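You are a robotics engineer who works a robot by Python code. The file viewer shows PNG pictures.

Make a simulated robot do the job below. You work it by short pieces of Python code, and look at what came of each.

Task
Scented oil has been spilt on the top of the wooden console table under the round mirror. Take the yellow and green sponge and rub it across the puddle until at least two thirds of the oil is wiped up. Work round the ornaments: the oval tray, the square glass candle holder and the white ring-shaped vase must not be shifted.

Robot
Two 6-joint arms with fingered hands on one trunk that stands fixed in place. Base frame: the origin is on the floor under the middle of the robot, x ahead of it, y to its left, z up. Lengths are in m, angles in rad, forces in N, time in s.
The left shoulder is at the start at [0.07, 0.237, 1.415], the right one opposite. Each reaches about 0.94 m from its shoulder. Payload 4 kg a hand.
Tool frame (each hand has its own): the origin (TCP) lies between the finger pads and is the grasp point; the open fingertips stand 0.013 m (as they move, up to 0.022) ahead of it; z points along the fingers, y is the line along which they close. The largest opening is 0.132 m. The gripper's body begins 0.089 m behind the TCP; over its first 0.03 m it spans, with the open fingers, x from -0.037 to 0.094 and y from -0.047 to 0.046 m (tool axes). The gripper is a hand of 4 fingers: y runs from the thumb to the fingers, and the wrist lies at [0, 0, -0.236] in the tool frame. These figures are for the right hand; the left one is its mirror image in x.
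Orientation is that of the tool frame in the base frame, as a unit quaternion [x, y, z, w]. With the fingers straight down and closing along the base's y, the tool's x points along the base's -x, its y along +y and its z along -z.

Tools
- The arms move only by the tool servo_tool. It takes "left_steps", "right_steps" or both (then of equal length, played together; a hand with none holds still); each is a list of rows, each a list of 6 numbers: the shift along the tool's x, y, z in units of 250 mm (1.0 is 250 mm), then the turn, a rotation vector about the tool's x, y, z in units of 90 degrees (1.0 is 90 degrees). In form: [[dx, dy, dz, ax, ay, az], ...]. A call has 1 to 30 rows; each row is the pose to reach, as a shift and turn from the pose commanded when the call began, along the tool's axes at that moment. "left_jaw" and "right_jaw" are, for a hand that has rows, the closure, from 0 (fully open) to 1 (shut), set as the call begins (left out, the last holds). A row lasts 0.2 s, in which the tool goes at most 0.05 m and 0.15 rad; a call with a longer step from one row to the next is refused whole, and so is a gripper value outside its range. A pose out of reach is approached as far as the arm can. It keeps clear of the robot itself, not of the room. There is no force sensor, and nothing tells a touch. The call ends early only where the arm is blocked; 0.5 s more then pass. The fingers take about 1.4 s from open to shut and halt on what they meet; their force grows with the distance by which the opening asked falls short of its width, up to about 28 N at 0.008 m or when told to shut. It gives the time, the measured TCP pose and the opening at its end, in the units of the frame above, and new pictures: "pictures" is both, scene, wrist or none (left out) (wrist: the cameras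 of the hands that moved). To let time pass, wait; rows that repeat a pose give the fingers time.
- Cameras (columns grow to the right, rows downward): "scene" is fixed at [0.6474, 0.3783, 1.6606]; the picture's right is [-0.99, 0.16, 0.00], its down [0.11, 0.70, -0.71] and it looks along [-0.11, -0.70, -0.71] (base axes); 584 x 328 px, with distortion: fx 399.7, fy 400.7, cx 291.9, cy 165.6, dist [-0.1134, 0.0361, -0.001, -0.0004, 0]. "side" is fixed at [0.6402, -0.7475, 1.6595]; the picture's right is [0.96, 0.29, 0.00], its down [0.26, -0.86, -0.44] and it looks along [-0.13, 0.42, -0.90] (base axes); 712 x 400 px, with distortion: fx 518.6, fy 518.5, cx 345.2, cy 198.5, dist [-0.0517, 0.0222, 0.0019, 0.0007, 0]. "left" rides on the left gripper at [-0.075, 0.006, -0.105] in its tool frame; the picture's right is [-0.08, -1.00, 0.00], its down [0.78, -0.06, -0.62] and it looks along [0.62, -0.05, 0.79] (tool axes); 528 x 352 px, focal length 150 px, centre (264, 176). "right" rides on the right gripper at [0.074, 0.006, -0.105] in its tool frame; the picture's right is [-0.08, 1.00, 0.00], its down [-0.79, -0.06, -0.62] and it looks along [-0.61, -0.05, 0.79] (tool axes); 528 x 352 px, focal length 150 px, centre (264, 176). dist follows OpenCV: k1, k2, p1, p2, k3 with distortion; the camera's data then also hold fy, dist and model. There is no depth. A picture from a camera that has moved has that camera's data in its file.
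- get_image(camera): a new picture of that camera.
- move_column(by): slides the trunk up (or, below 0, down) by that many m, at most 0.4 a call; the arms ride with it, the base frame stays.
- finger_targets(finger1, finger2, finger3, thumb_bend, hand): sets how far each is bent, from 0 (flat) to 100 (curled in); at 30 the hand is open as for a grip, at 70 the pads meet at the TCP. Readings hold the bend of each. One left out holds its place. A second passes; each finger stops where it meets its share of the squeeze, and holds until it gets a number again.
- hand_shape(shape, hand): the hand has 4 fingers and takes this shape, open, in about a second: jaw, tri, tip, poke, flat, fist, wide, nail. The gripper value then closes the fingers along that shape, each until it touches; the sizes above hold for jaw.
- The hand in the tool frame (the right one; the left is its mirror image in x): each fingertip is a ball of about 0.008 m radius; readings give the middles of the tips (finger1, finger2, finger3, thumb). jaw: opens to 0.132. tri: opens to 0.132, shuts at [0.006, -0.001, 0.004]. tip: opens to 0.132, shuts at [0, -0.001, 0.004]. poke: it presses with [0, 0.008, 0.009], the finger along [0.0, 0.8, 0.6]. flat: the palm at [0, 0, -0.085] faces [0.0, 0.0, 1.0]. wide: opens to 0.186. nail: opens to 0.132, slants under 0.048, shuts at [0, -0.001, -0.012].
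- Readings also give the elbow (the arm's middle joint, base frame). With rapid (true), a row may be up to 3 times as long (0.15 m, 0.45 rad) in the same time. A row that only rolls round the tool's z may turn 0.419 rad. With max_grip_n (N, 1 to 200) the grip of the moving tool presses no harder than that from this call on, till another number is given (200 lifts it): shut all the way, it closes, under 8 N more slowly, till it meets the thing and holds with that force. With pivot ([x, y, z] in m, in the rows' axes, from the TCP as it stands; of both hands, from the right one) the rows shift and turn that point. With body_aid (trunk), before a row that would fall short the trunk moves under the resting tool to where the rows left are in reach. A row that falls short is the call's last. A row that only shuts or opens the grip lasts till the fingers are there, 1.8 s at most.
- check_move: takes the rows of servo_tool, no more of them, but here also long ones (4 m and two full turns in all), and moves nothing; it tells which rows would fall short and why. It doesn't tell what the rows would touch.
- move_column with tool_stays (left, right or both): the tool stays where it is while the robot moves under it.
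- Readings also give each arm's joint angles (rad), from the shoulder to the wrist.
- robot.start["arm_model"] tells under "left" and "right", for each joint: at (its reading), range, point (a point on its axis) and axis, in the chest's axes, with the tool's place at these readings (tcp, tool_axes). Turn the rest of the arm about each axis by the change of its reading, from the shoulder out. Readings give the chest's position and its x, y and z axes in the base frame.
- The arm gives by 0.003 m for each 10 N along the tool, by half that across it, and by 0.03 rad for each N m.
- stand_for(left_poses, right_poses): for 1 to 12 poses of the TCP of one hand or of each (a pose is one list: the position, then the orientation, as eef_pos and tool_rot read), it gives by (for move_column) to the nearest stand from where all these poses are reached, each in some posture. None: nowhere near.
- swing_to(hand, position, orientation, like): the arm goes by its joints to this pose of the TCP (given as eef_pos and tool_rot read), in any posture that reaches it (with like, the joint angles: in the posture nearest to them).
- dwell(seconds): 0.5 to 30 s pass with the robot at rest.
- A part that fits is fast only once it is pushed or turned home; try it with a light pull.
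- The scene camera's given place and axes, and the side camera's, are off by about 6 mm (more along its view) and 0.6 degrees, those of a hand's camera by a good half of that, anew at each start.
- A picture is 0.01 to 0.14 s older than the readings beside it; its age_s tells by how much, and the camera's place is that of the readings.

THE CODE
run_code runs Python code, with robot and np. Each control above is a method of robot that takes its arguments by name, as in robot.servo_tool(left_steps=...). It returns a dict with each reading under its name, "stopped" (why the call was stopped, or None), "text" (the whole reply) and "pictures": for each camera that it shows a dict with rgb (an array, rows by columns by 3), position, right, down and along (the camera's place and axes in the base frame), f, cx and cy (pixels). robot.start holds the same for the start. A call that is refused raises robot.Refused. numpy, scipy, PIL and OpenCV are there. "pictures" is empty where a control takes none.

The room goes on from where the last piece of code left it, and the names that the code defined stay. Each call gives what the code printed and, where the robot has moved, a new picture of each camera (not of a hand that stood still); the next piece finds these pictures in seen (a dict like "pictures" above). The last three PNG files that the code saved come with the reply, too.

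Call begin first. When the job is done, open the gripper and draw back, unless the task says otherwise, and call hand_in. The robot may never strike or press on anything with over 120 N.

Request:
begin()

```text
The code runs in /workdir/runs/start0.
clock: 0.0
left_eef_pos: [0.6997, 0.2372, 1.0088]
left_tool_rot: [0.0, 1.0, 0.0, 0.001]
left_finger_gap: 0.1319
left_shape: jaw
left_bend: [30.0, 30.0, 30.0, 30.0]
left_fingertips: [[-0.0222, 0.074, 0.0051], [-0.0007, 0.0743, 0.0048], [0.0231, 0.0741, 0.0044], [0.0007, -0.0759, 0.0043]]
left_joint angles: [0.845, 0.0, 0.0, 0.948, 0.0, -1.792, 1.571]
left_elbow: [0.3579, 0.2369, 1.2047]
right_eef_pos: [0.3991, -0.5328, 1.0087]
right_tool_rot: [0.0, 1.0, -0.001, 0.0]
right_finger_gap: 0.1319
right_shape: jaw
right_bend: [30.0, 30.0, 30.0, 30.0]
right_fingertips: [[0.0228, 0.0745, 0.0051], [0.0008, 0.0743, 0.005], [-0.0231, 0.0741, 0.0048], [0.0004, -0.0752, 0.0039]]
right_joint angles: [-0.417, 1.497, 0.0, 1.84, 1.384, -1.189, -1.281]
right_elbow: [0.0879, -0.5947, 1.3799]
trunk travel left (down, up): [-0.898, 0.042]
chest position: [0.0003, 0.0009, 1.4158]
chest axes: [[1.0, 0.0, -0.0003], [0.0, 1.0, 0.0001], [0.0003, -0.0001, 1.0]]
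at 0 s; pictures: scene, right, left, side
```

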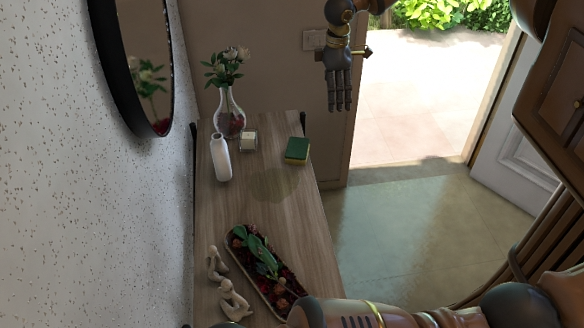

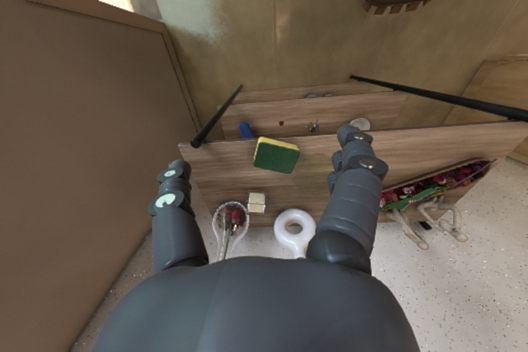

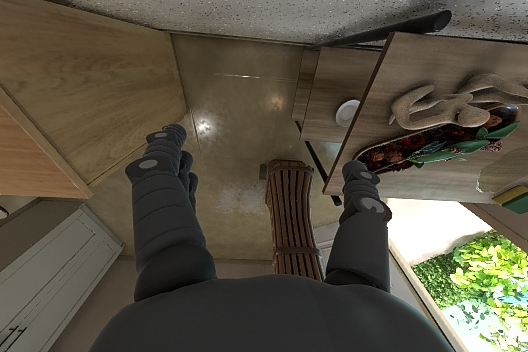

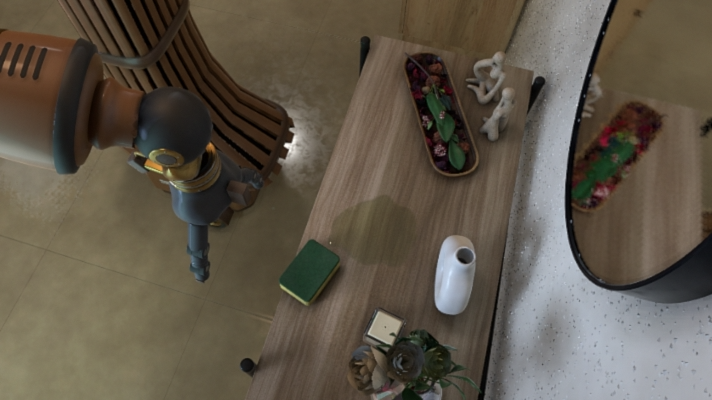

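```python
import numpy as np, cv2
from PIL import Image
S=robot.start
print(S.keys())
for k,v in S['pictures'].items():
    print(k,{a:(b if a!='rgb' else b.shape) for a,b in v.items()})
print(S['arm_model'])
def save(name,rgb,box=None,s=3):
    im=Image.fromarray(rgb)
    if box: im=im.crop(box)
    im=im.resize((im.width*s,im.height*s),Image.BICUBIC); im.save(name)
P0=S['pictures']
save('a.png',P0['side']['rgb'],(260,160,500,400),4)
save('b.png',P0['scene']['rgb'],(180,90,360,270),5)
save('c.png',P0['right']['rgb'],(170,90,410,270),4)
```

```text
dict_keys(['stopped', 'text', 'clock', 'left_eef_pos', 'left_tool_rot', 'left_finger_gap', 'left_shape', 'left_bend', 'left_fingertips', 'left_joint angles', 'left_elbow', 'right_eef_pos', 'right_tool_rot', 'right_finger_gap', 'right_shape', 'right_bend', 'right_fingertips', 'right_joint angles', 'right_elbow', 'trunk travel left (down, up)', 'chest position', 'chest axes', 'pictures', 'arm_model'])
scene {'position': array([0.6474, 0.3783, 1.6606]), 'right': array([-0.9873,  0.1591,  0.    ]), 'down': array([ 0.1128,  0.6998, -0.7053]), 'along': array([-0.1122, -0.6964, -0.7089]), 'f': 399.7, 'cx': 291.9, 'cy': 165.6, 'fy': 400.7, 'dist': array([-0.1134,  0.0361, -0.001 , -0.0004,  0.    ]), 'model': 'radial', 'age_s': 0.045, 'rgb': (328, 584, 3)}
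right {'position': array([ 0.3231, -0.5289,  1.1134]), 'right': array([0.0774, 0.997 , 0.0012]), 'down': array([ 0.785 , -0.0617,  0.6165]), 'along': array([ 0.6147, -0.0467, -0.7873]), 'f': 150.1, 'cx': 264.0, 'cy': 176.0, 'age_s': 0.043, 'rgb': (352, 528, 3)}
left {'position': array([0.7728, 0.2431, 1.1128]), 'right': array([ 7.69e-02, -9.97e-01, -1.00e-04]), 'down': array([-0.7845, -0.0606,  0.6172]), 'along': array([-0.6153, -0.0475, -0.7868]), 'f': 150.1, 'cx': 264.0, 'cy': 176.0, 'age_s': 0.05, 'rgb': (352, 528, 3)}
side {'position': array([ 0.6402, -0.7475,  1.6595]), 'right': array([0.9575, 0.2883, 0.    ]), 'down': array([ 0.2594, -0.8614, -0.4366]), 'along': array([-0.1259,  0.4181, -0.8996]), 'f': 518.6, 'cx': 345.2, 'cy': 198.5, 'fy': 518.5, 'dist': array([-0.0517,  0.0222,  0.0019,  0.0007,  0.    ]), 'model': 'radial', 'age_s': 0.044, 'rgb': (400, 712, 3)}
{'left': {'at': [0.84439, 0.00017, 0.0, 0.94806, 0.00017, -1.79263, 1.5708], 'range': [[-1.15192, 2.96706], [-0.40143, 2.56563], [0.0, 0.0], [0.03491, 2.51327], [-2.86234, 2.86234], [-2.00713, 2.00713], [-3.00197, 3.00197]], 'point': [[0.0695, 0.1639, 0.0003], [0.0695, 0.2368, 0.0003], [0.15, 0.2368, -0.0711], [0.3583, 0.2369, -0.2143], [0.4718, 0.2369, -0.2207], [0.6984, 0.2369, -0.1696], [0.6984, 0.2369, -0.2246]], 'axis': [[0.0, -1.0, 0.0001], [0.664, 0.0001, 0.7478], [0.0, 0.0, 0.0], [0.0001, -1.0, 0.0], [-0.9755, -0.0001, -0.2202], [0.0001, -1.0, 0.0001], [-0.0002, 0.0001, 1.0]], 'slides': [False, False, False, False, False, False, False], 'tcp': [0.6985, 0.2369, -0.4059], 'tool_axes': [[-1.0, -0.0001, -0.0002], [-0.0001, 1.0, -0.0001], [0.0002, -0.0001, -1.0]]}, 'right': {'at': [-0.41783, 1.49697, 0.0, 1.83975, 1.38352, -1.18822, -1.28125], 'range': [[-1.15192, 2.96706], [-0.40143, 2.56563], [0.0, 0.0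], [0.03491, 2.51327], [-2.86234, 2.86234], [-2.00713, 2.00713], [-3.00197, 3.00197]], 'point': [[0.0695, -0.1637, 0.0003], [0.0695, -0.2366, 0.0003], [0.0663, -0.3438, -0.0069], [0.0874, -0.594, -0.0365], [0.1913, -0.5951, -0.0827], [0.3979, -0.5336, -0.1693], [0.3979, -0.5336, -0.2243]], 'axis': [[0.0, -1.0, 0.0001], [-0.9141, 0.0, 0.4054], [0.0, 0.0, 0.0], [0.4043, -0.0736, 0.9117], [0.8892, 0.2649, -0.373], [0.2856, -0.9584, 0.0001], [0.0003, 0.0, -1.0]], 'slides': [False, False, False, False, False, False, False], 'tcp': [0.3979, -0.5336, -0.4057], 'tool_axes': [[-1.0, 0.0, -0.0003], [0.0, 1.0, 0.0], [0.0003, 0.0, -1.0]]}}
at 0 s; pictures: a.png, b.png, c.png
```

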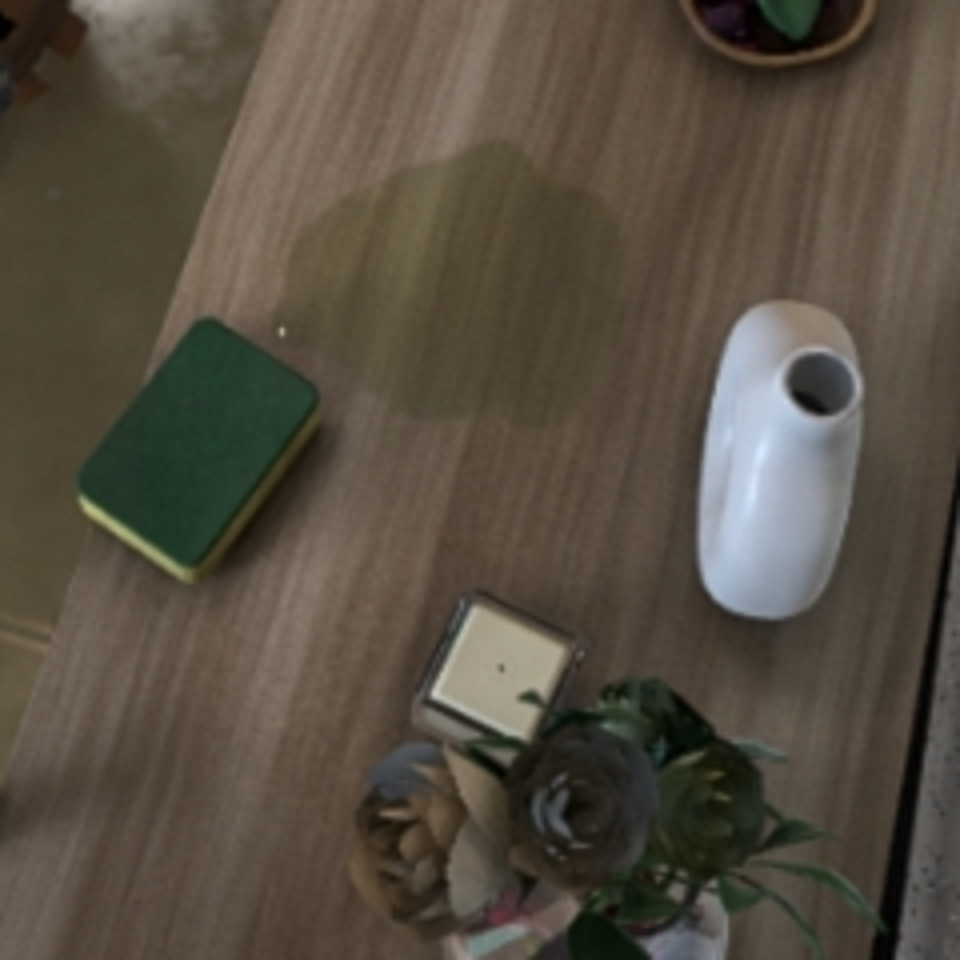

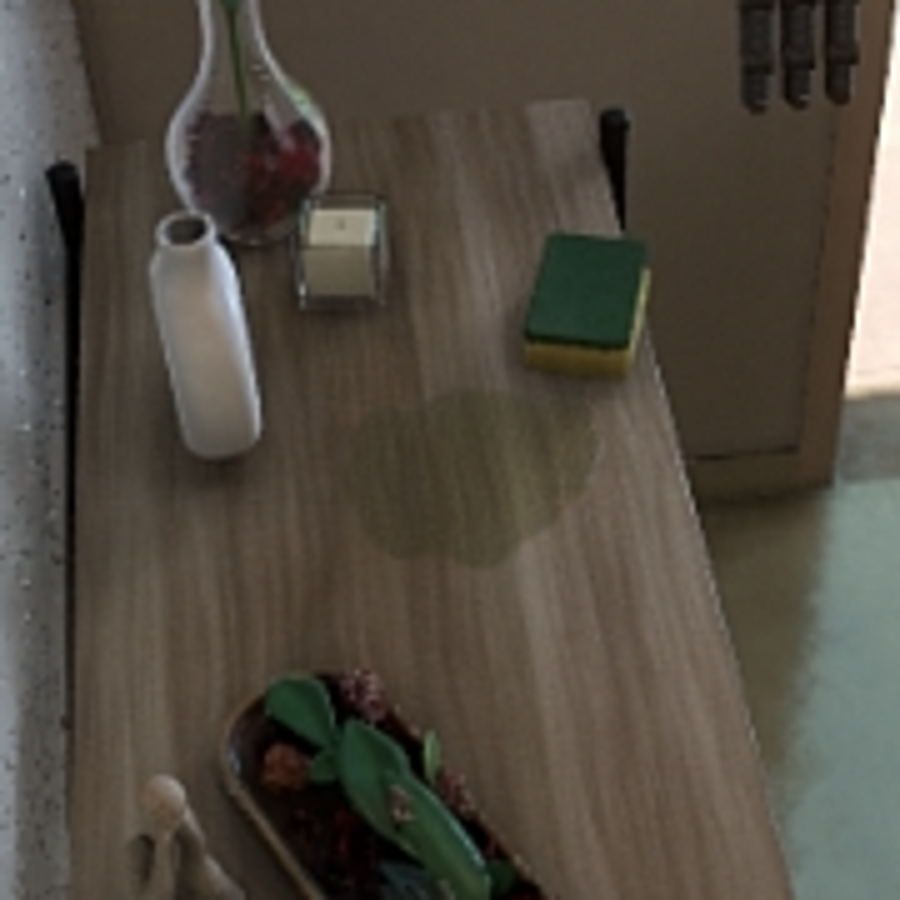

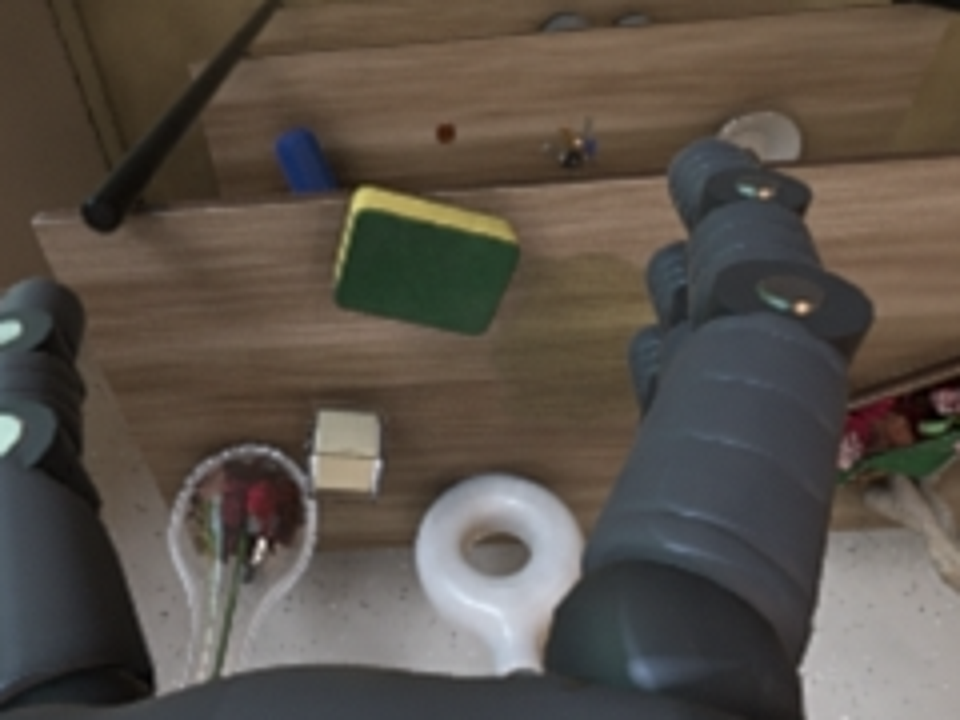

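```python
from scipy.spatial.transform import Rotation as R
def ray(c,u,v):
    fy=c.get('fy',c['f'])
    if 'dist' in c:
        K=np.array([[c['f'],0,c['cx']],[0,fy,c['cy']],[0,0,1]])
        x,y=cv2.undistortPoints(np.array([[[u,v]]],float),K,np.array(c['dist']))[0,0]
    else: x,y=(u-c['cx'])/c['f'],(v-c['cy'])/fy
    d=np.array(c['along'])+x*np.array(c['right'])+y*np.array(c['down'])
    return np.array(c['position']),d/np.linalg.norm(d)
def tri(rs):
    A=np.zeros((3,3));b=np.zeros(3)
    for o,d in rs:
        M=np.eye(3)-np.outer(d,d);A+=M;b+=M@o
    p=np.linalg.solve(A,b)
    return p,[round(float(np.linalg.norm(np.cross(p-o,d))),4) for o,d in rs]
def onz(c,u,v,z):
    o,d=ray(c,u,v);return o+d*(z-o[2])/d[2]
def proj(c,p):
    p=np.atleast_2d(p)-np.array(c['position'])
    q=np.stack([p@c['right'],p@c['down'],p@c['along']],1)
    K=np.array([[c['f'],0,c['cx']],[0,c.get('fy',c['f']),c['cy']],[0,0,1]])
    return cv2.projectPoints(q,np.zeros(3),np.zeros(3),K,np.array(c.get('dist',np.zeros(5))))[0][:,0]
a=lambda u,v:(260+(u+.5)/4-.5,160+(v+.5)/4-.5)
b=lambda u,v:(180+(u+.5)/5-.5,90+(v+.5)/5-.5)
c=lambda u,v:(170+(u+.5)/4-.5,90+(v+.5)/4-.5)
np.set_printoptions(precision=4,suppress=True)
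for n,pa,pb,pc in [('-x+y',(207,313),(632,347),(521,247)),('+x+y',(324,393),(523,337),(485,338)),('+x-y',(192,571),(548,232),(332,303)),('-x-y',(73,487),(650,240),(355,207))]:
    rs=[ray(P0['side'],*a(*pa)),ray(P0['scene'],*b(*pb)),ray(P0['right'],*c(*pc))]
    print(n,tri(rs),tri(rs[:2]))
print('puddle tip',tri([ray(P0['side'],*a(500,140)),ray(P0['scene'],*b(487,567))]))
print('wick',tri([ray(P0['side'],*a(501,667)),ray(P0['scene'],*b(340,223))]))
print('vase mouth',tri([ray(P0['side'],*a(820,383)),ray(P0['scene'],*b(184,229))]))
print('table corner',tri([ray(P0['right'],*c(33,217)),ray(P0['scene'],*b(588,99))]))
```

```text
-x+y (array([ 0.4815, -0.4573,  0.8324]), [0.0108, 0.011, 0.0078]) (array([ 0.4812, -0.4515,  0.8351]), [0.0098, 0.0098])
+x+y (array([ 0.5415, -0.4762,  0.8324]), [0.0088, 0.0084, 0.0058]) (array([ 0.5414, -0.4717,  0.8345]), [0.0078, 0.0078])
+x-y (array([ 0.5113, -0.564 ,  0.8339]), [0.0099, 0.0072, 0.005]) (array([ 0.5127, -0.5601,  0.8369]), [0.008, 0.008])
-x-y (array([ 0.4523, -0.5448,  0.8358]), [0.0109, 0.0096, 0.005]) (array([ 0.453 , -0.5409,  0.8375]), [0.0098, 0.0098])
puddle tip (array([ 0.582 , -0.3228,  0.8074]), [0.0059, 0.0059])
wick (array([ 0.6414, -0.5664,  0.8579]), [0.008, 0.008])
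vase mouth (array([ 0.7253, -0.4588,  0.9575]), [0.0065, 0.0065])
table corner (array([ 0.4523, -0.7238,  0.8146]), [0.0018, 0.0018])
at 0 s; pictures: none, as the robot has not moved
```

```python
def ortho(c,z,x0=0.40,x1=0.82,y0=-0.75,y1=-0.15,res=0.0006,grid=True):
    # image: up = +x, left = +y
    xs=np.arange(x1,x0,-res);ys=np.arange(y1,y0,-res)
    X,Y=np.meshgrid(xs,ys,indexing='ij')
    p=np.stack([X.ravel(),Y.ravel(),np.full(X.size,z)],1)-np.array(c['position'])
    q=np.stack([p@c['right'],p@c['down'],p@c['along']],1)
    x=q[:,0]/q[:,2];y=q[:,1]/q[:,2]
    if 'dist' in c:
        k1,k2,p1,p2,k3=c['dist'];r2=x*x+y*y;f=1+k1*r2+k2*r2*r2
        x,y=x*f+2*p1*x*y+p2*(r2+2*x*x),y*f+p1*(r2+2*y*y)+2*p2*x*y
    u=(x*c['f']+c['cx']).reshape(X.shape).astype(np.float32);v=(y*c.get('fy',c['f'])+c['cy']).reshape(X.shape).astype(np.float32)
    im=cv2.remap(c['rgb'],u,v,cv2.INTER_CUBIC)
    if grid:
        im=im.copy()
        for gx in np.arange(np.ceil(x0*20)/20,x1,0.05):
            r=int((x1-gx)/res);ov=im.copy();cv2.line(ov,(0,r),(im.shape[1],r),(255,255,255),1);im=cv2.addWeighted(ov,.3,im,.7,0);cv2.putText(im,'%.2f'%gx,(2,r-2),0,.45,(255,255,0),1)
        for gy in np.arange(np.ceil(y0*20)/20,y1,0.05):
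            r=int((y1-gy)/res);ov=im.copy();cv2.line(ov,(r,0),(r,im.shape[0]),(255,255,255),1);im=cv2.addWeighted(ov,.3,im,.7,0);cv2.putText(im,'%.2f'%gy,(r+2,12),0,.45,(255,255,0),1)
    return im
for n,k in zip('abc',['side','scene','right']):
    Image.fromarray(ortho(P0[k],0.803)).save(n+'.png')
```

```text
at 0 s; pictures: a.png, b.png, c.png
```

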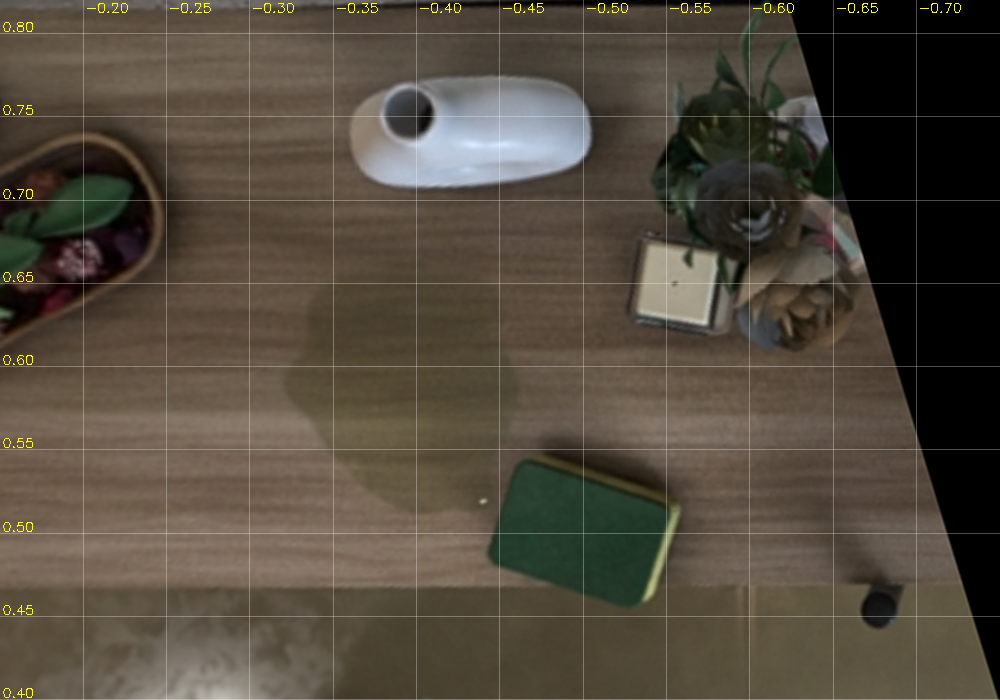

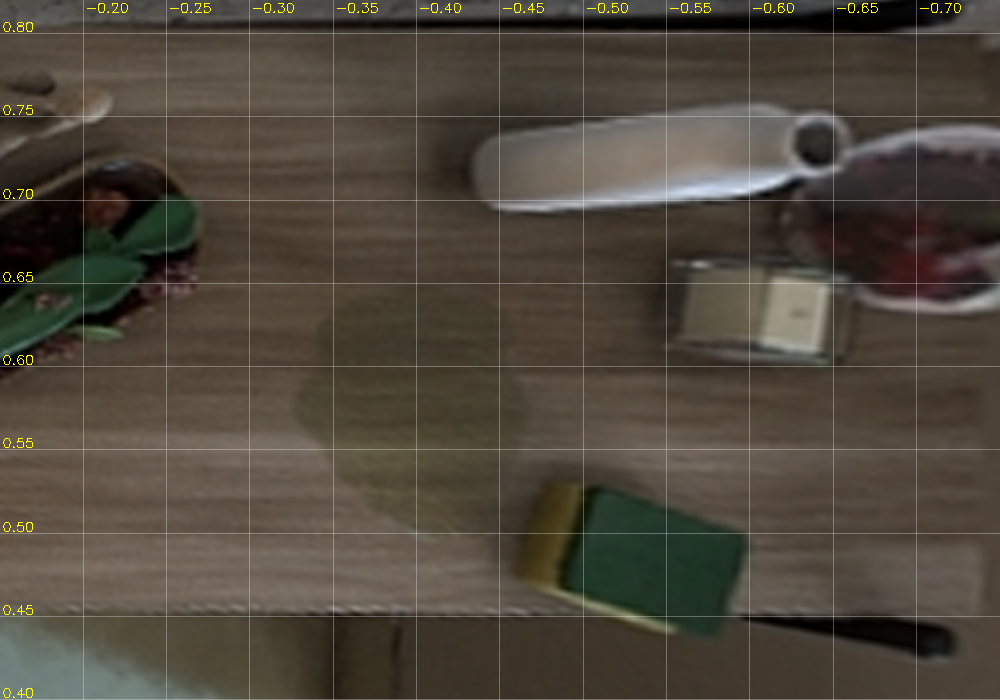

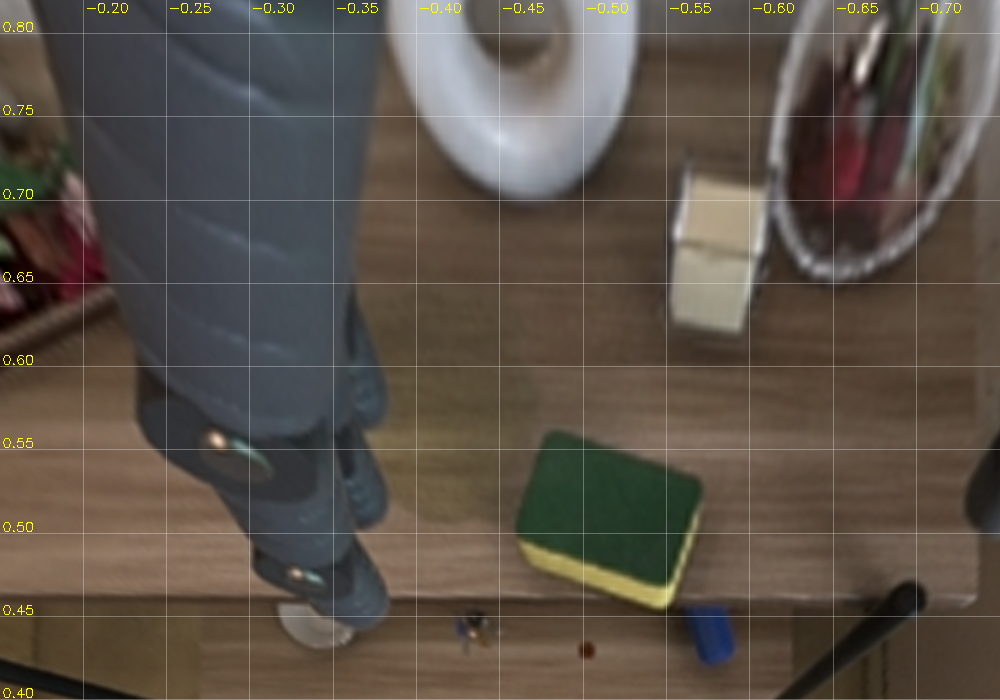

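```python
def Rdown(yaw):  # yaw 0: tool y = +Y
    return R.from_euler('z',yaw,degrees=True)*R.from_quat([0,1,0,0])
cmd={'p':np.array(S['right_eef_pos'],float),'R':R.from_quat(S['right_tool_rot'])}
def rows_for(wps,step=0.03,ang=0.14):
    p0,R0=cmd['p'],cmd['R'];pp,RR=p0,R0;rows=[];poses=[]
    for p,Rt in wps:
        p=np.array(p,float);Rt=RR if Rt is None else Rt
        rv=(RR.inv()*Rt).as_rotvec()
        n=max(1,int(np.ceil(max(np.linalg.norm(p-pp)/step,np.linalg.norm(rv)/ang)-1e-6)))
        for i in range(1,n+1):
            q=pp+(p-pp)*i/n;Q=RR*R.from_rotvec(rv*i/n)
            rows.append(list(R0.inv().apply(q-p0)/0.25)+list((R0.inv()*Q).as_rotvec()/(np.pi/2)));poses.append((q,Q))
        pp,RR=p,Rt
    return [[float(x) for x in r] for r in rows],poses
def show(r):
    Q=R.from_quat(r['right_tool_rot'])
    print('t',r['clock'],'pos',r['right_eef_pos'],'err mm',np.round((np.array(r['right_eef_pos'])-cmd['p'])*1000,1),'rot err deg',np.round(np.degrees((Q*cmd['R'].inv()).as_rotvec()),2),'gap',r['right_finger_gap'],'stop',r['stopped'])
def go(wps,step=0.03,ang=0.14,**kw):
    global last
    rows,poses=rows_for(wps,step,ang)
    assert len(rows)<=30,len(rows)
    r=robot.servo_tool(right_steps=rows,**kw);last=r
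    cmd['p'],cmd['R']=poses[-1]
    show(r)
    if r['stopped']: print(r['text']); raise RuntimeError('stopped')
    return r
views=[P0['right']]
wps=[((0.47,-0.50,1.0),Rdown(-109))]
print(robot.check_move(right_steps=rows_for(wps)[0])['text'])
r=go(wps)
print(r['text'])
```

```text
every row is in reach
right fingertips at the last pose, as now bent (base frame): [[0.547, -0.503, 0.996], [0.539, -0.525, 0.996], [0.532, -0.547, 0.996], [0.398, -0.476, 0.997]]
t 3.4 pos [0.4694, -0.5024, 1.0002] err mm [-0.6 -2.4  0.2] rot err deg [ 0.07 -0.09  0.04] gap 0.1319 stop None
clock: 3.4
left_eef_pos: [0.6994, 0.2372, 1.009]
left_tool_rot: [0.0, 1.0, 0.0, 0.001]
left_finger_gap: 0.1319
left_shape: jaw
left_bend: [30.0, 30.0, 30.0, 30.0]
left_fingertips: [[-0.0222, 0.074, 0.0051], [-0.0007, 0.0743, 0.0048], [0.0231, 0.0741, 0.0044], [0.0007, -0.0759, 0.0043]]
left_joint angles: [0.843, 0.0, 0.0, 0.949, 0.0, -1.794, 1.571]
left_elbow: [0.359, 0.2362, 1.1997]
right_eef_pos: [0.4694, -0.5024, 1.0002]
right_tool_rot: [0.814, 0.581, 0.001, 0.0]
right_finger_gap: 0.1319
right_shape: jaw
right_bend: [30.0, 30.0, 30.0, 30.0]
right_fingertips: [[0.0228, 0.0745, 0.0051], [0.0008, 0.0743, 0.005], [-0.0231, 0.0741, 0.0048], [0.0004, -0.0752, 0.0039]]
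right_joint angles: [0.12, 0.867, 0.0, 1.693, 0.883, -1.766, 0.428]
right_elbow: [0.13, -0.5124, 1.1896]
right joints allow a turn about the tool's z of: [2.443, -3.316]
trunk travel left (down, up): [-0.898, 0.042]
chest position: [0.0002, 0.0009, 1.4157]
chest axes: [[1.0, -0.0001, -0.0003], [0.0001, 1.0, 0.0001], [0.0003, -0.0001, 1.0]]
at 3 s; pictures: scene, right, side
```

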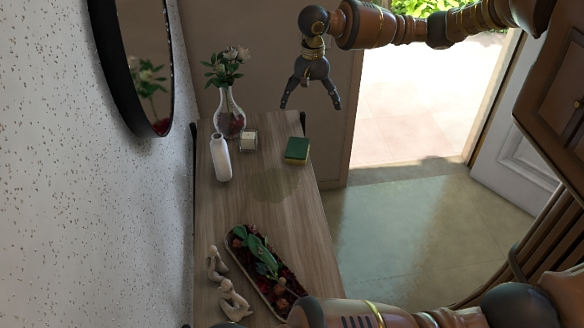

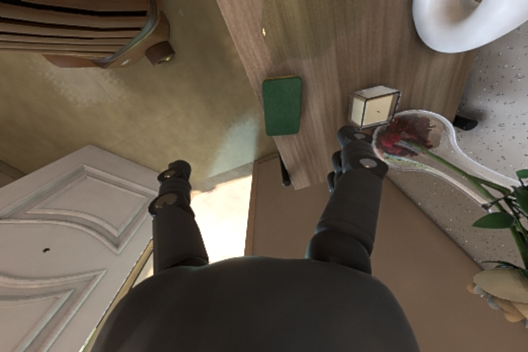

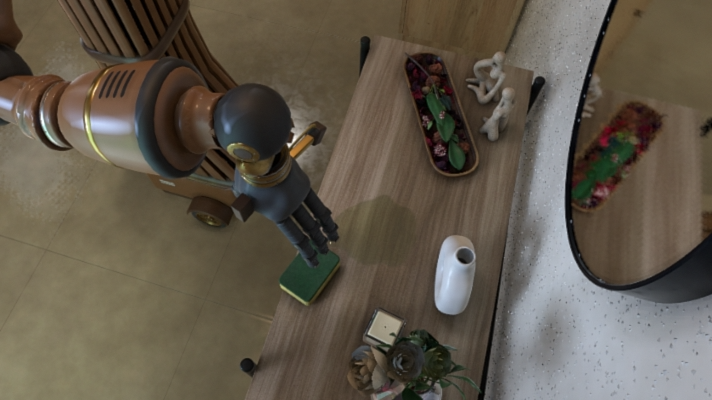

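```python
views.append(seen['right'])
r=go([((0.52,-0.40,0.93),None)],pictures='wrist');views.append(r['pictures']['right'])
r=go([((0.495,-0.51,0.90),None)],pictures='wrist');views.append(r['pictures']['right'])
for n,v in zip('abc',views[1:]):
    Image.fromarray(ortho(v,0.833,0.42,0.60,-0.62,-0.40,0.00025)).save(n+'.png')
```

```text
t 4.8 pos [0.5219, -0.4014, 0.9311] err mm [ 1.9 -1.4  1.1] rot err deg [0.09 0.07 0.2 ] gap 0.1319 stop None
t 6.2 pos [0.4939, -0.5122, 0.903] err mm [-1.1 -2.2  3. ] rot err deg [ 0.23 -0.12  0.2 ] gap 0.1319 stop None
at 6 s; pictures: scene, right, side, a.png, b.png, c.png
```

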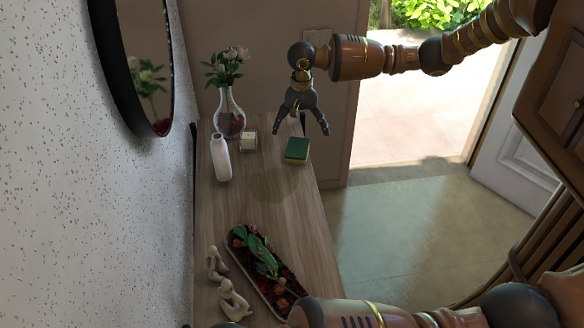

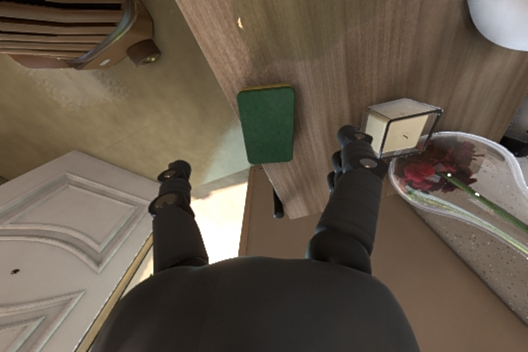

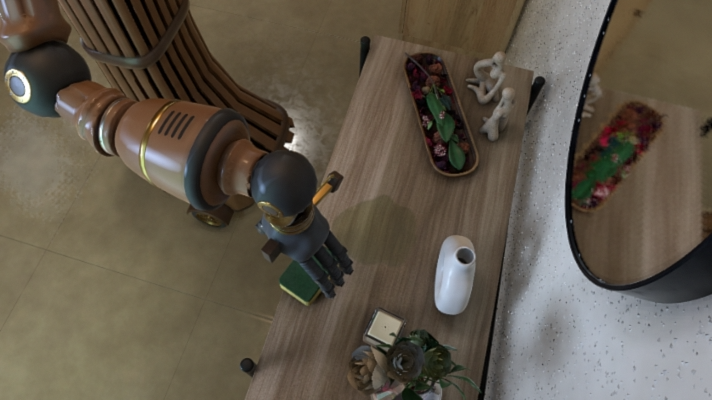

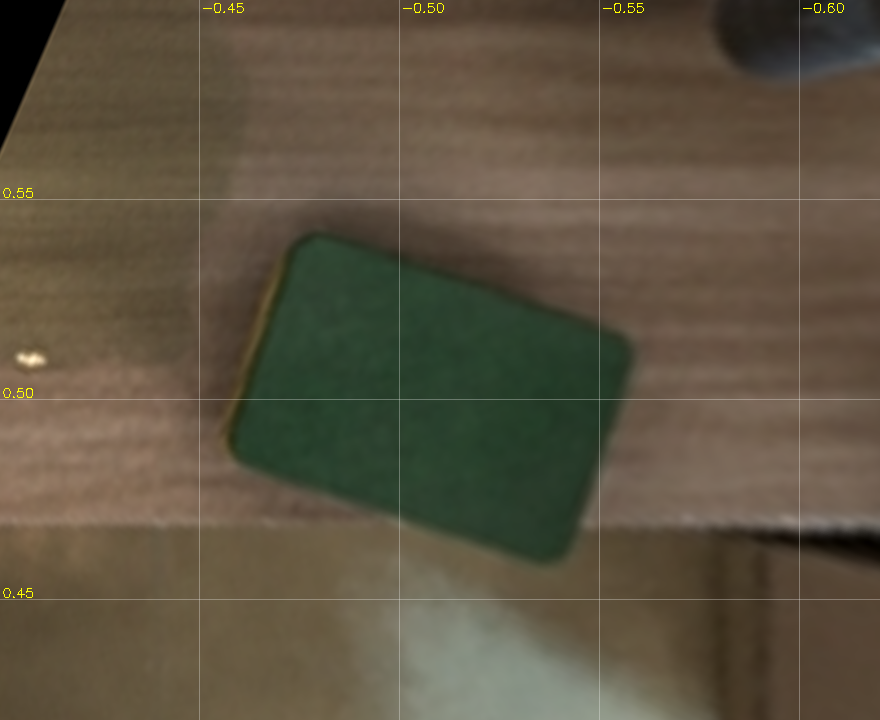

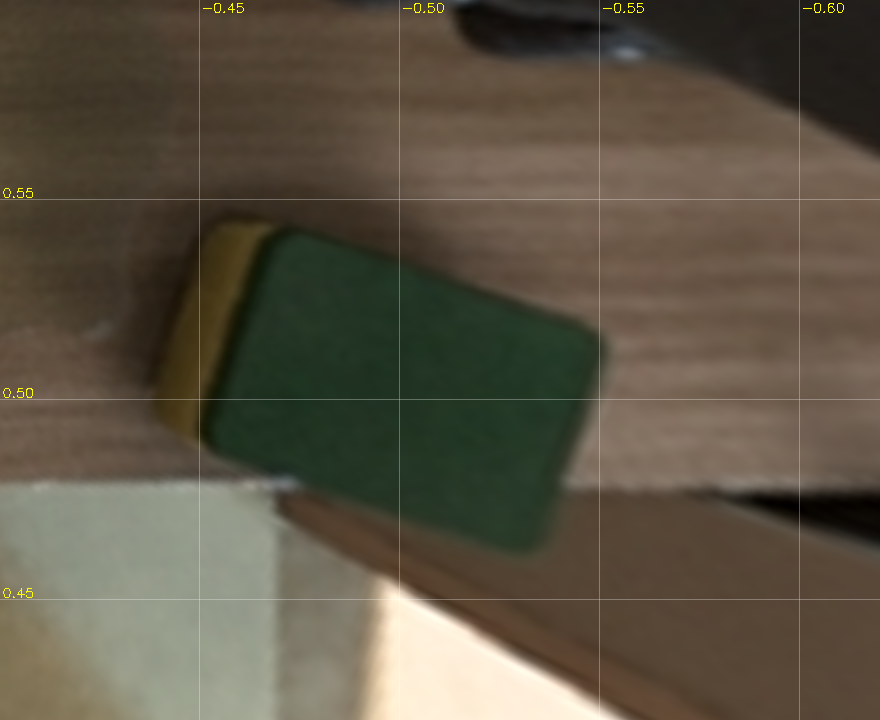

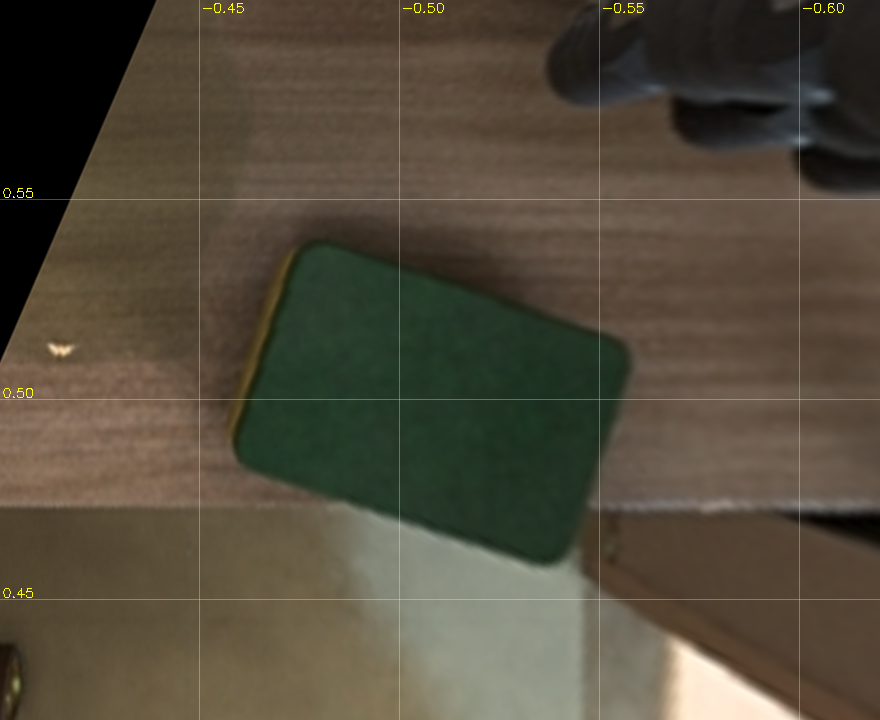

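```python
def opt(c,u,v,z=0.833,x1=0.60,y1=-0.40,res=0.00025):
    p=np.array([x1-v*res,y1-u*res,z]);o=np.array(c['position']);d=p-o;return o,d/np.linalg.norm(d)
for v in views: print(v['position'],v['age_s'])
# rounded-corner apexes
for n,pts in [('+x-y',[(630,342),(605,338),(627,345)]),('-x-y',[(562,560),(540,551),(560,562)]),('+x+y',[(303,235),(282,230),(305,243)]),('-x+y',[(235,457),(210,447),(240,464)])]:
    print(n,tri([opt(v,*p) for v,p in zip(views[1:],pts)]))
# table edge at y=-0.45
for z in [0.79,0.795,0.80,0.805,0.81]:
    out=[]
    for v,p in zip(views[1:],[(200,523),(200,484),(200,506)]):
        o,d=opt(v,*p);out.append((o+d*(z-o[2])/d[2])[0])
    o,d=ray(views[0],*c(600,178));out.append((o+d*(z-o[2])/d[2])[0])
    print(z,np.round(out,4))
for n,v in zip('abc',views[1:]):
    Image.fromarray(ortho(v,0.80,0.44,0.78,-0.66,-0.28,0.0004)).save(n+'.png')
```

```text
[ 0.3231 -0.5289  1.1134] 0.043
[ 0.4994 -0.4336  1.104 ] 0.03
[ 0.551  -0.3336  1.0351] 0.041
[ 0.522  -0.4442  1.0063] 0.026
+x-y (array([ 0.5141, -0.5619,  0.8239]), [0.001, 0.0006, 0.001])
-x-y (array([ 0.4581, -0.5437,  0.825 ]), [0.0008, 0.0007, 0.0014])
+x+y (array([ 0.5417, -0.4778,  0.8224]), [0.0012, 0.0003, 0.0015])
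-x+y (array([ 0.4836, -0.4603,  0.8208]), [0.0015, 0.0009, 0.0024])
0.79 [0.4645 0.4637 0.4615 0.4662]
0.795 [0.465  0.4655 0.4629 0.464 ]
0.8 [0.4656 0.4672 0.4643 0.4618]
0.805 [0.4661 0.469  0.4657 0.4596]
0.81 [0.4667 0.4708 0.4671 0.4574]
at 6 s; pictures: a.png, b.png, c.png
```

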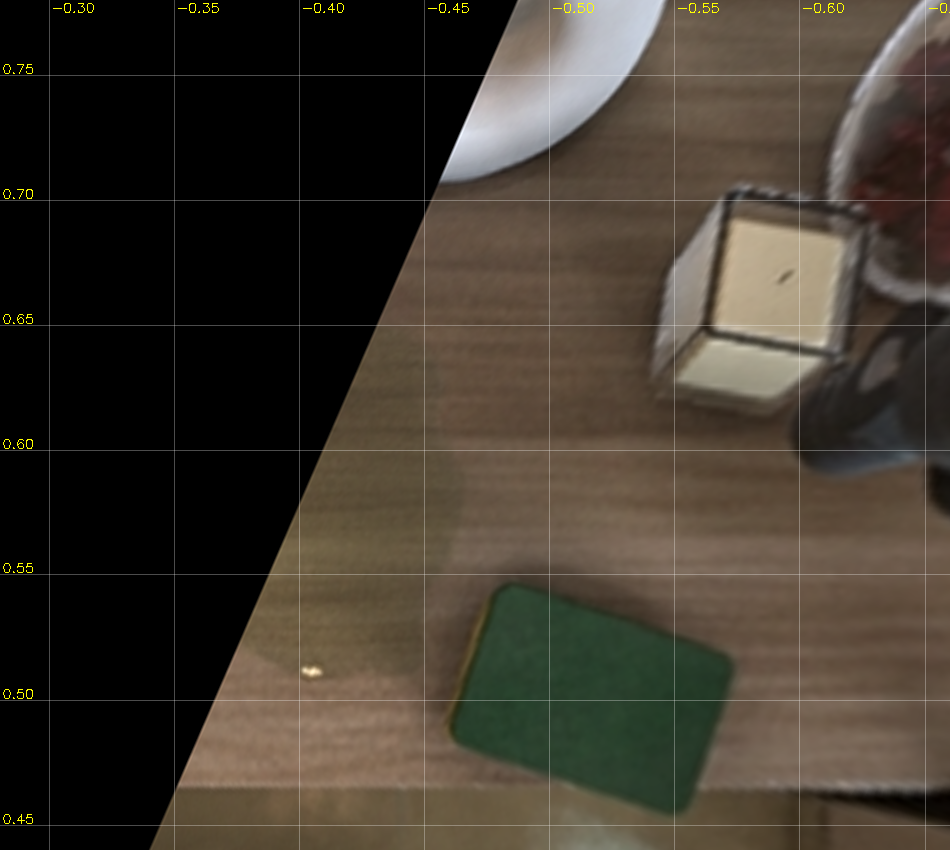

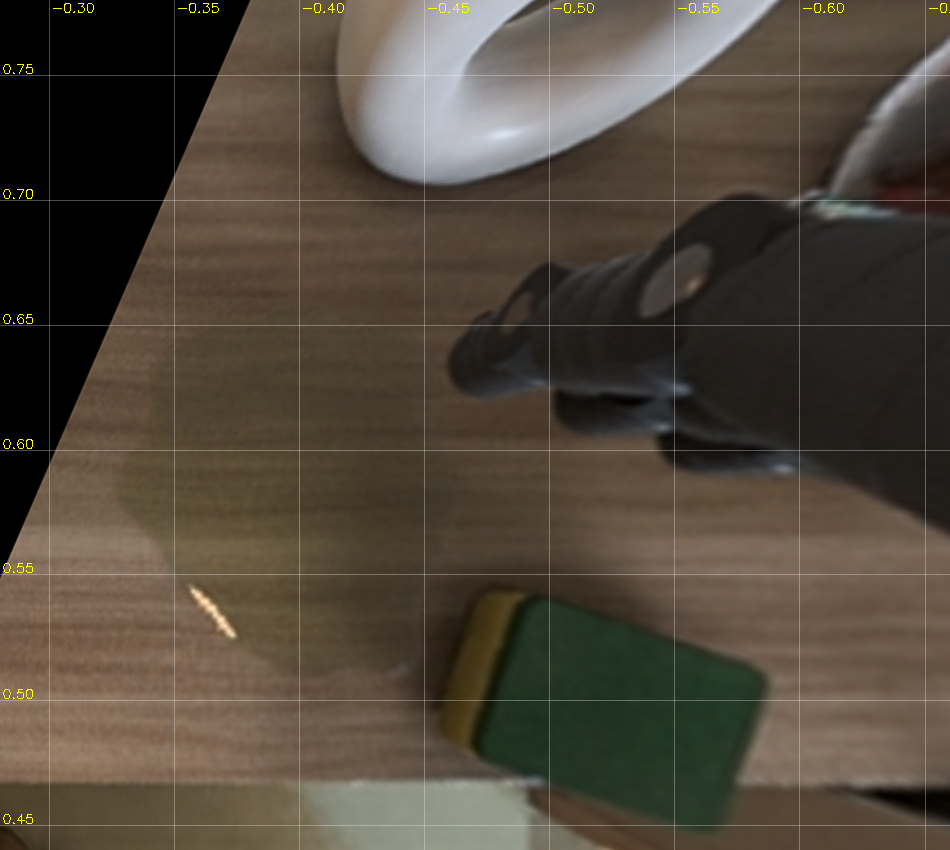

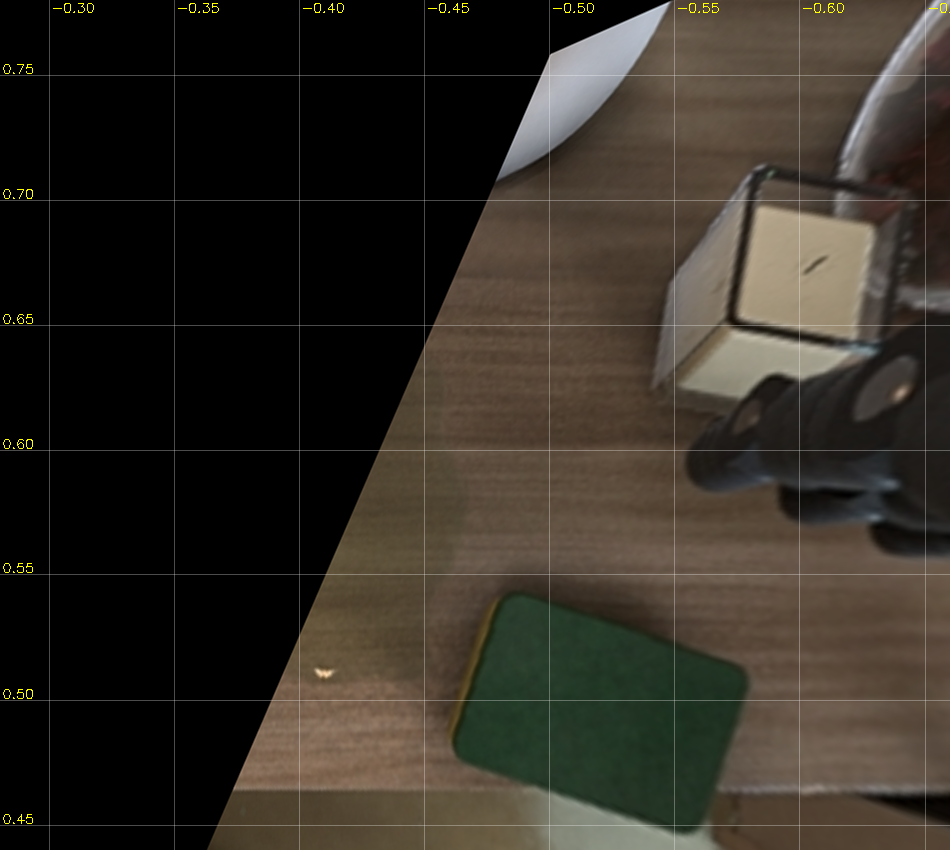

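```python
r=go([((0.499,-0.511,0.88),Rdown(-107.6))]+[((0.499,-0.511,0.88),None)]*4,right_jaw=0.55)
print(r['right_fingertips'],r['right_bend'])
r=go([((0.499,-0.511,0.88),None)]*4,right_jaw=0.3)
print(r['right_fingertips'],r['right_bend'])
r=robot.dwell(seconds=1);show(r)
v=robot.get_image(camera='right')['pictures']['right'];views.append(v)
Image.fromarray(ortho(v,0.824,0.42,0.60,-0.62,-0.40,0.00025)).save('a.png')
Image.fromarray(ortho(views[1],0.824,0.42,0.60,-0.62,-0.40,0.00025)).save('b.png')
Image.fromarray(ortho(views[0],0.824,0.42,0.60,-0.62,-0.40,0.00025)).save('c.png')
```

```text
t 7.7 pos [0.4993, -0.5121, 0.882] err mm [ 0.3 -1.1  2. ] rot err deg [0.25 0.04 0.1 ] gap 0.0651 stop None
[[0.0239, 0.0381, 0.0045], [-0.0002, 0.0384, 0.0048], [-0.0231, 0.0378, 0.0043], [0.0001, -0.0445, 0.0032]] [52.0, 52.0, 52.0, 49.0]
t 9.2 pos [0.4994, -0.5121, 0.882] err mm [ 0.4 -1.1  2. ] rot err deg [0.25 0.04 0.1 ] gap 0.0911 stop None
[[0.0234, 0.0543, 0.0048], [-0.0003, 0.0537, 0.0048], [-0.0223, 0.0541, 0.005], [0.0, -0.0562, 0.0041]] [42.0, 42.0, 42.0, 43.0]
t 10.2 pos [0.4994, -0.5121, 0.882] err mm [ 0.4 -1.1  2. ] rot err deg [0.25 0.04 0.1 ] gap 0.0911 stop None
at 10 s; pictures: scene, right, side, a.png, b.png, c.png
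```

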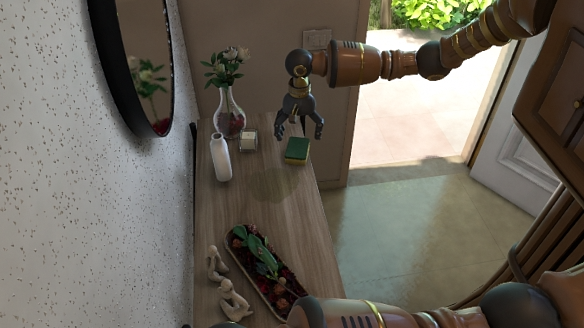

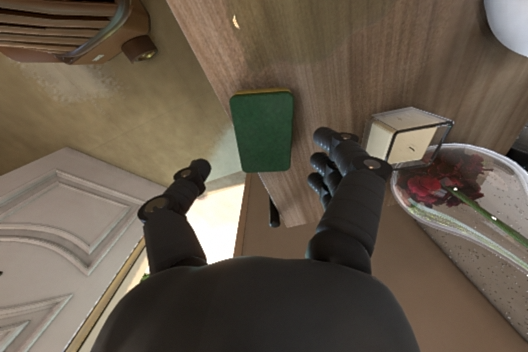

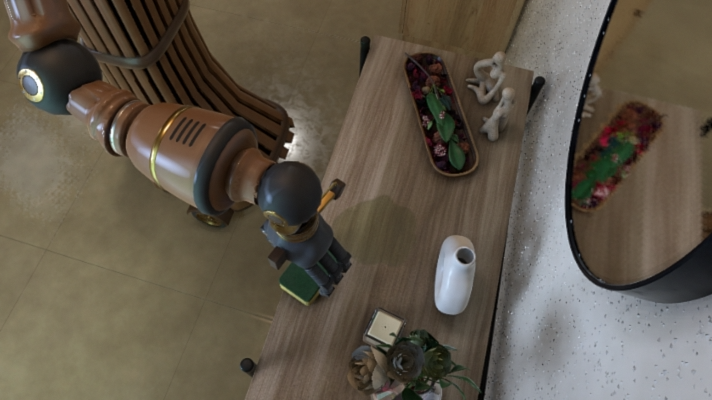

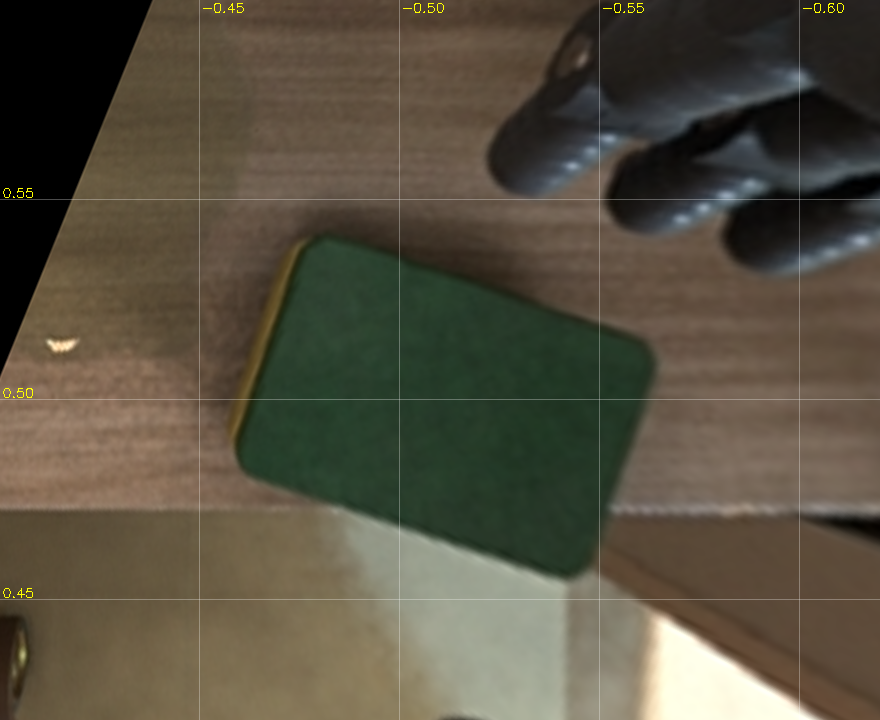

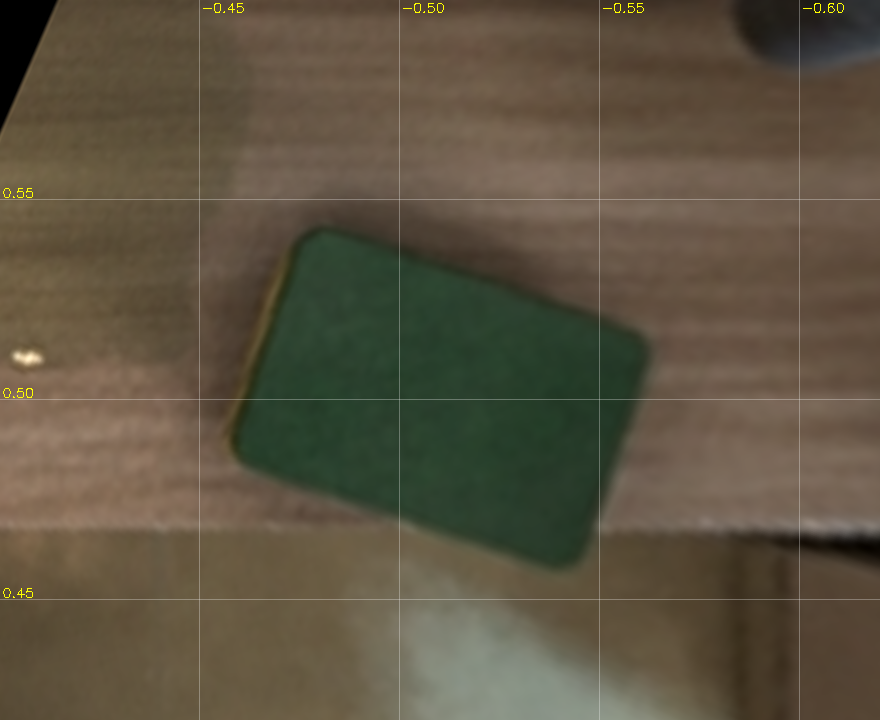

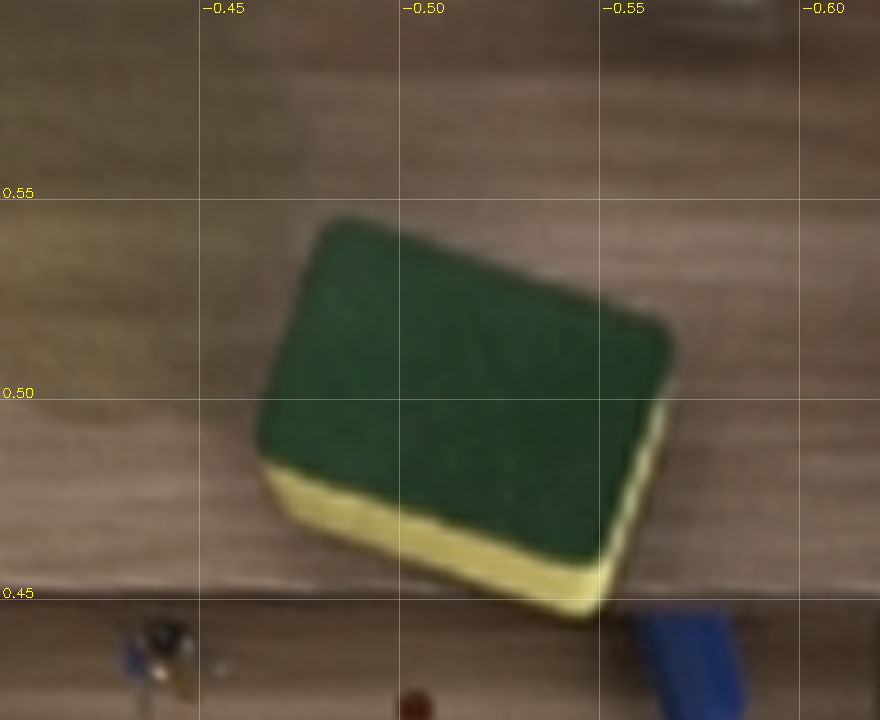

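```python
r=go([((0.4985,-0.512,0.84),None)],step=0.015)
r=go([((0.4985,-0.512,0.815),None)]+[((0.4985,-0.512,0.815),None)]*2,step=0.008,pictures='both')
save('a.png',r['pictures']['scene']['rgb'],(250,100,350,200),8)
save('b.png',r['pictures']['right']['rgb'],(130,70,400,280),4)
```

```text
t 11.3 pos [0.4974, -0.5114, 0.8406] err mm [-1.1  0.6  0.6] rot err deg [0.25 0.04 0.1 ] gap 0.0911 stop None
t 12.5 pos [0.4978, -0.5125, 0.816] err mm [-0.7 -0.5  1. ] rot err deg [0.25 0.04 0.1 ] gap 0.091 stop None
at 13 s; pictures: scene, right, side, a.png, b.png
```

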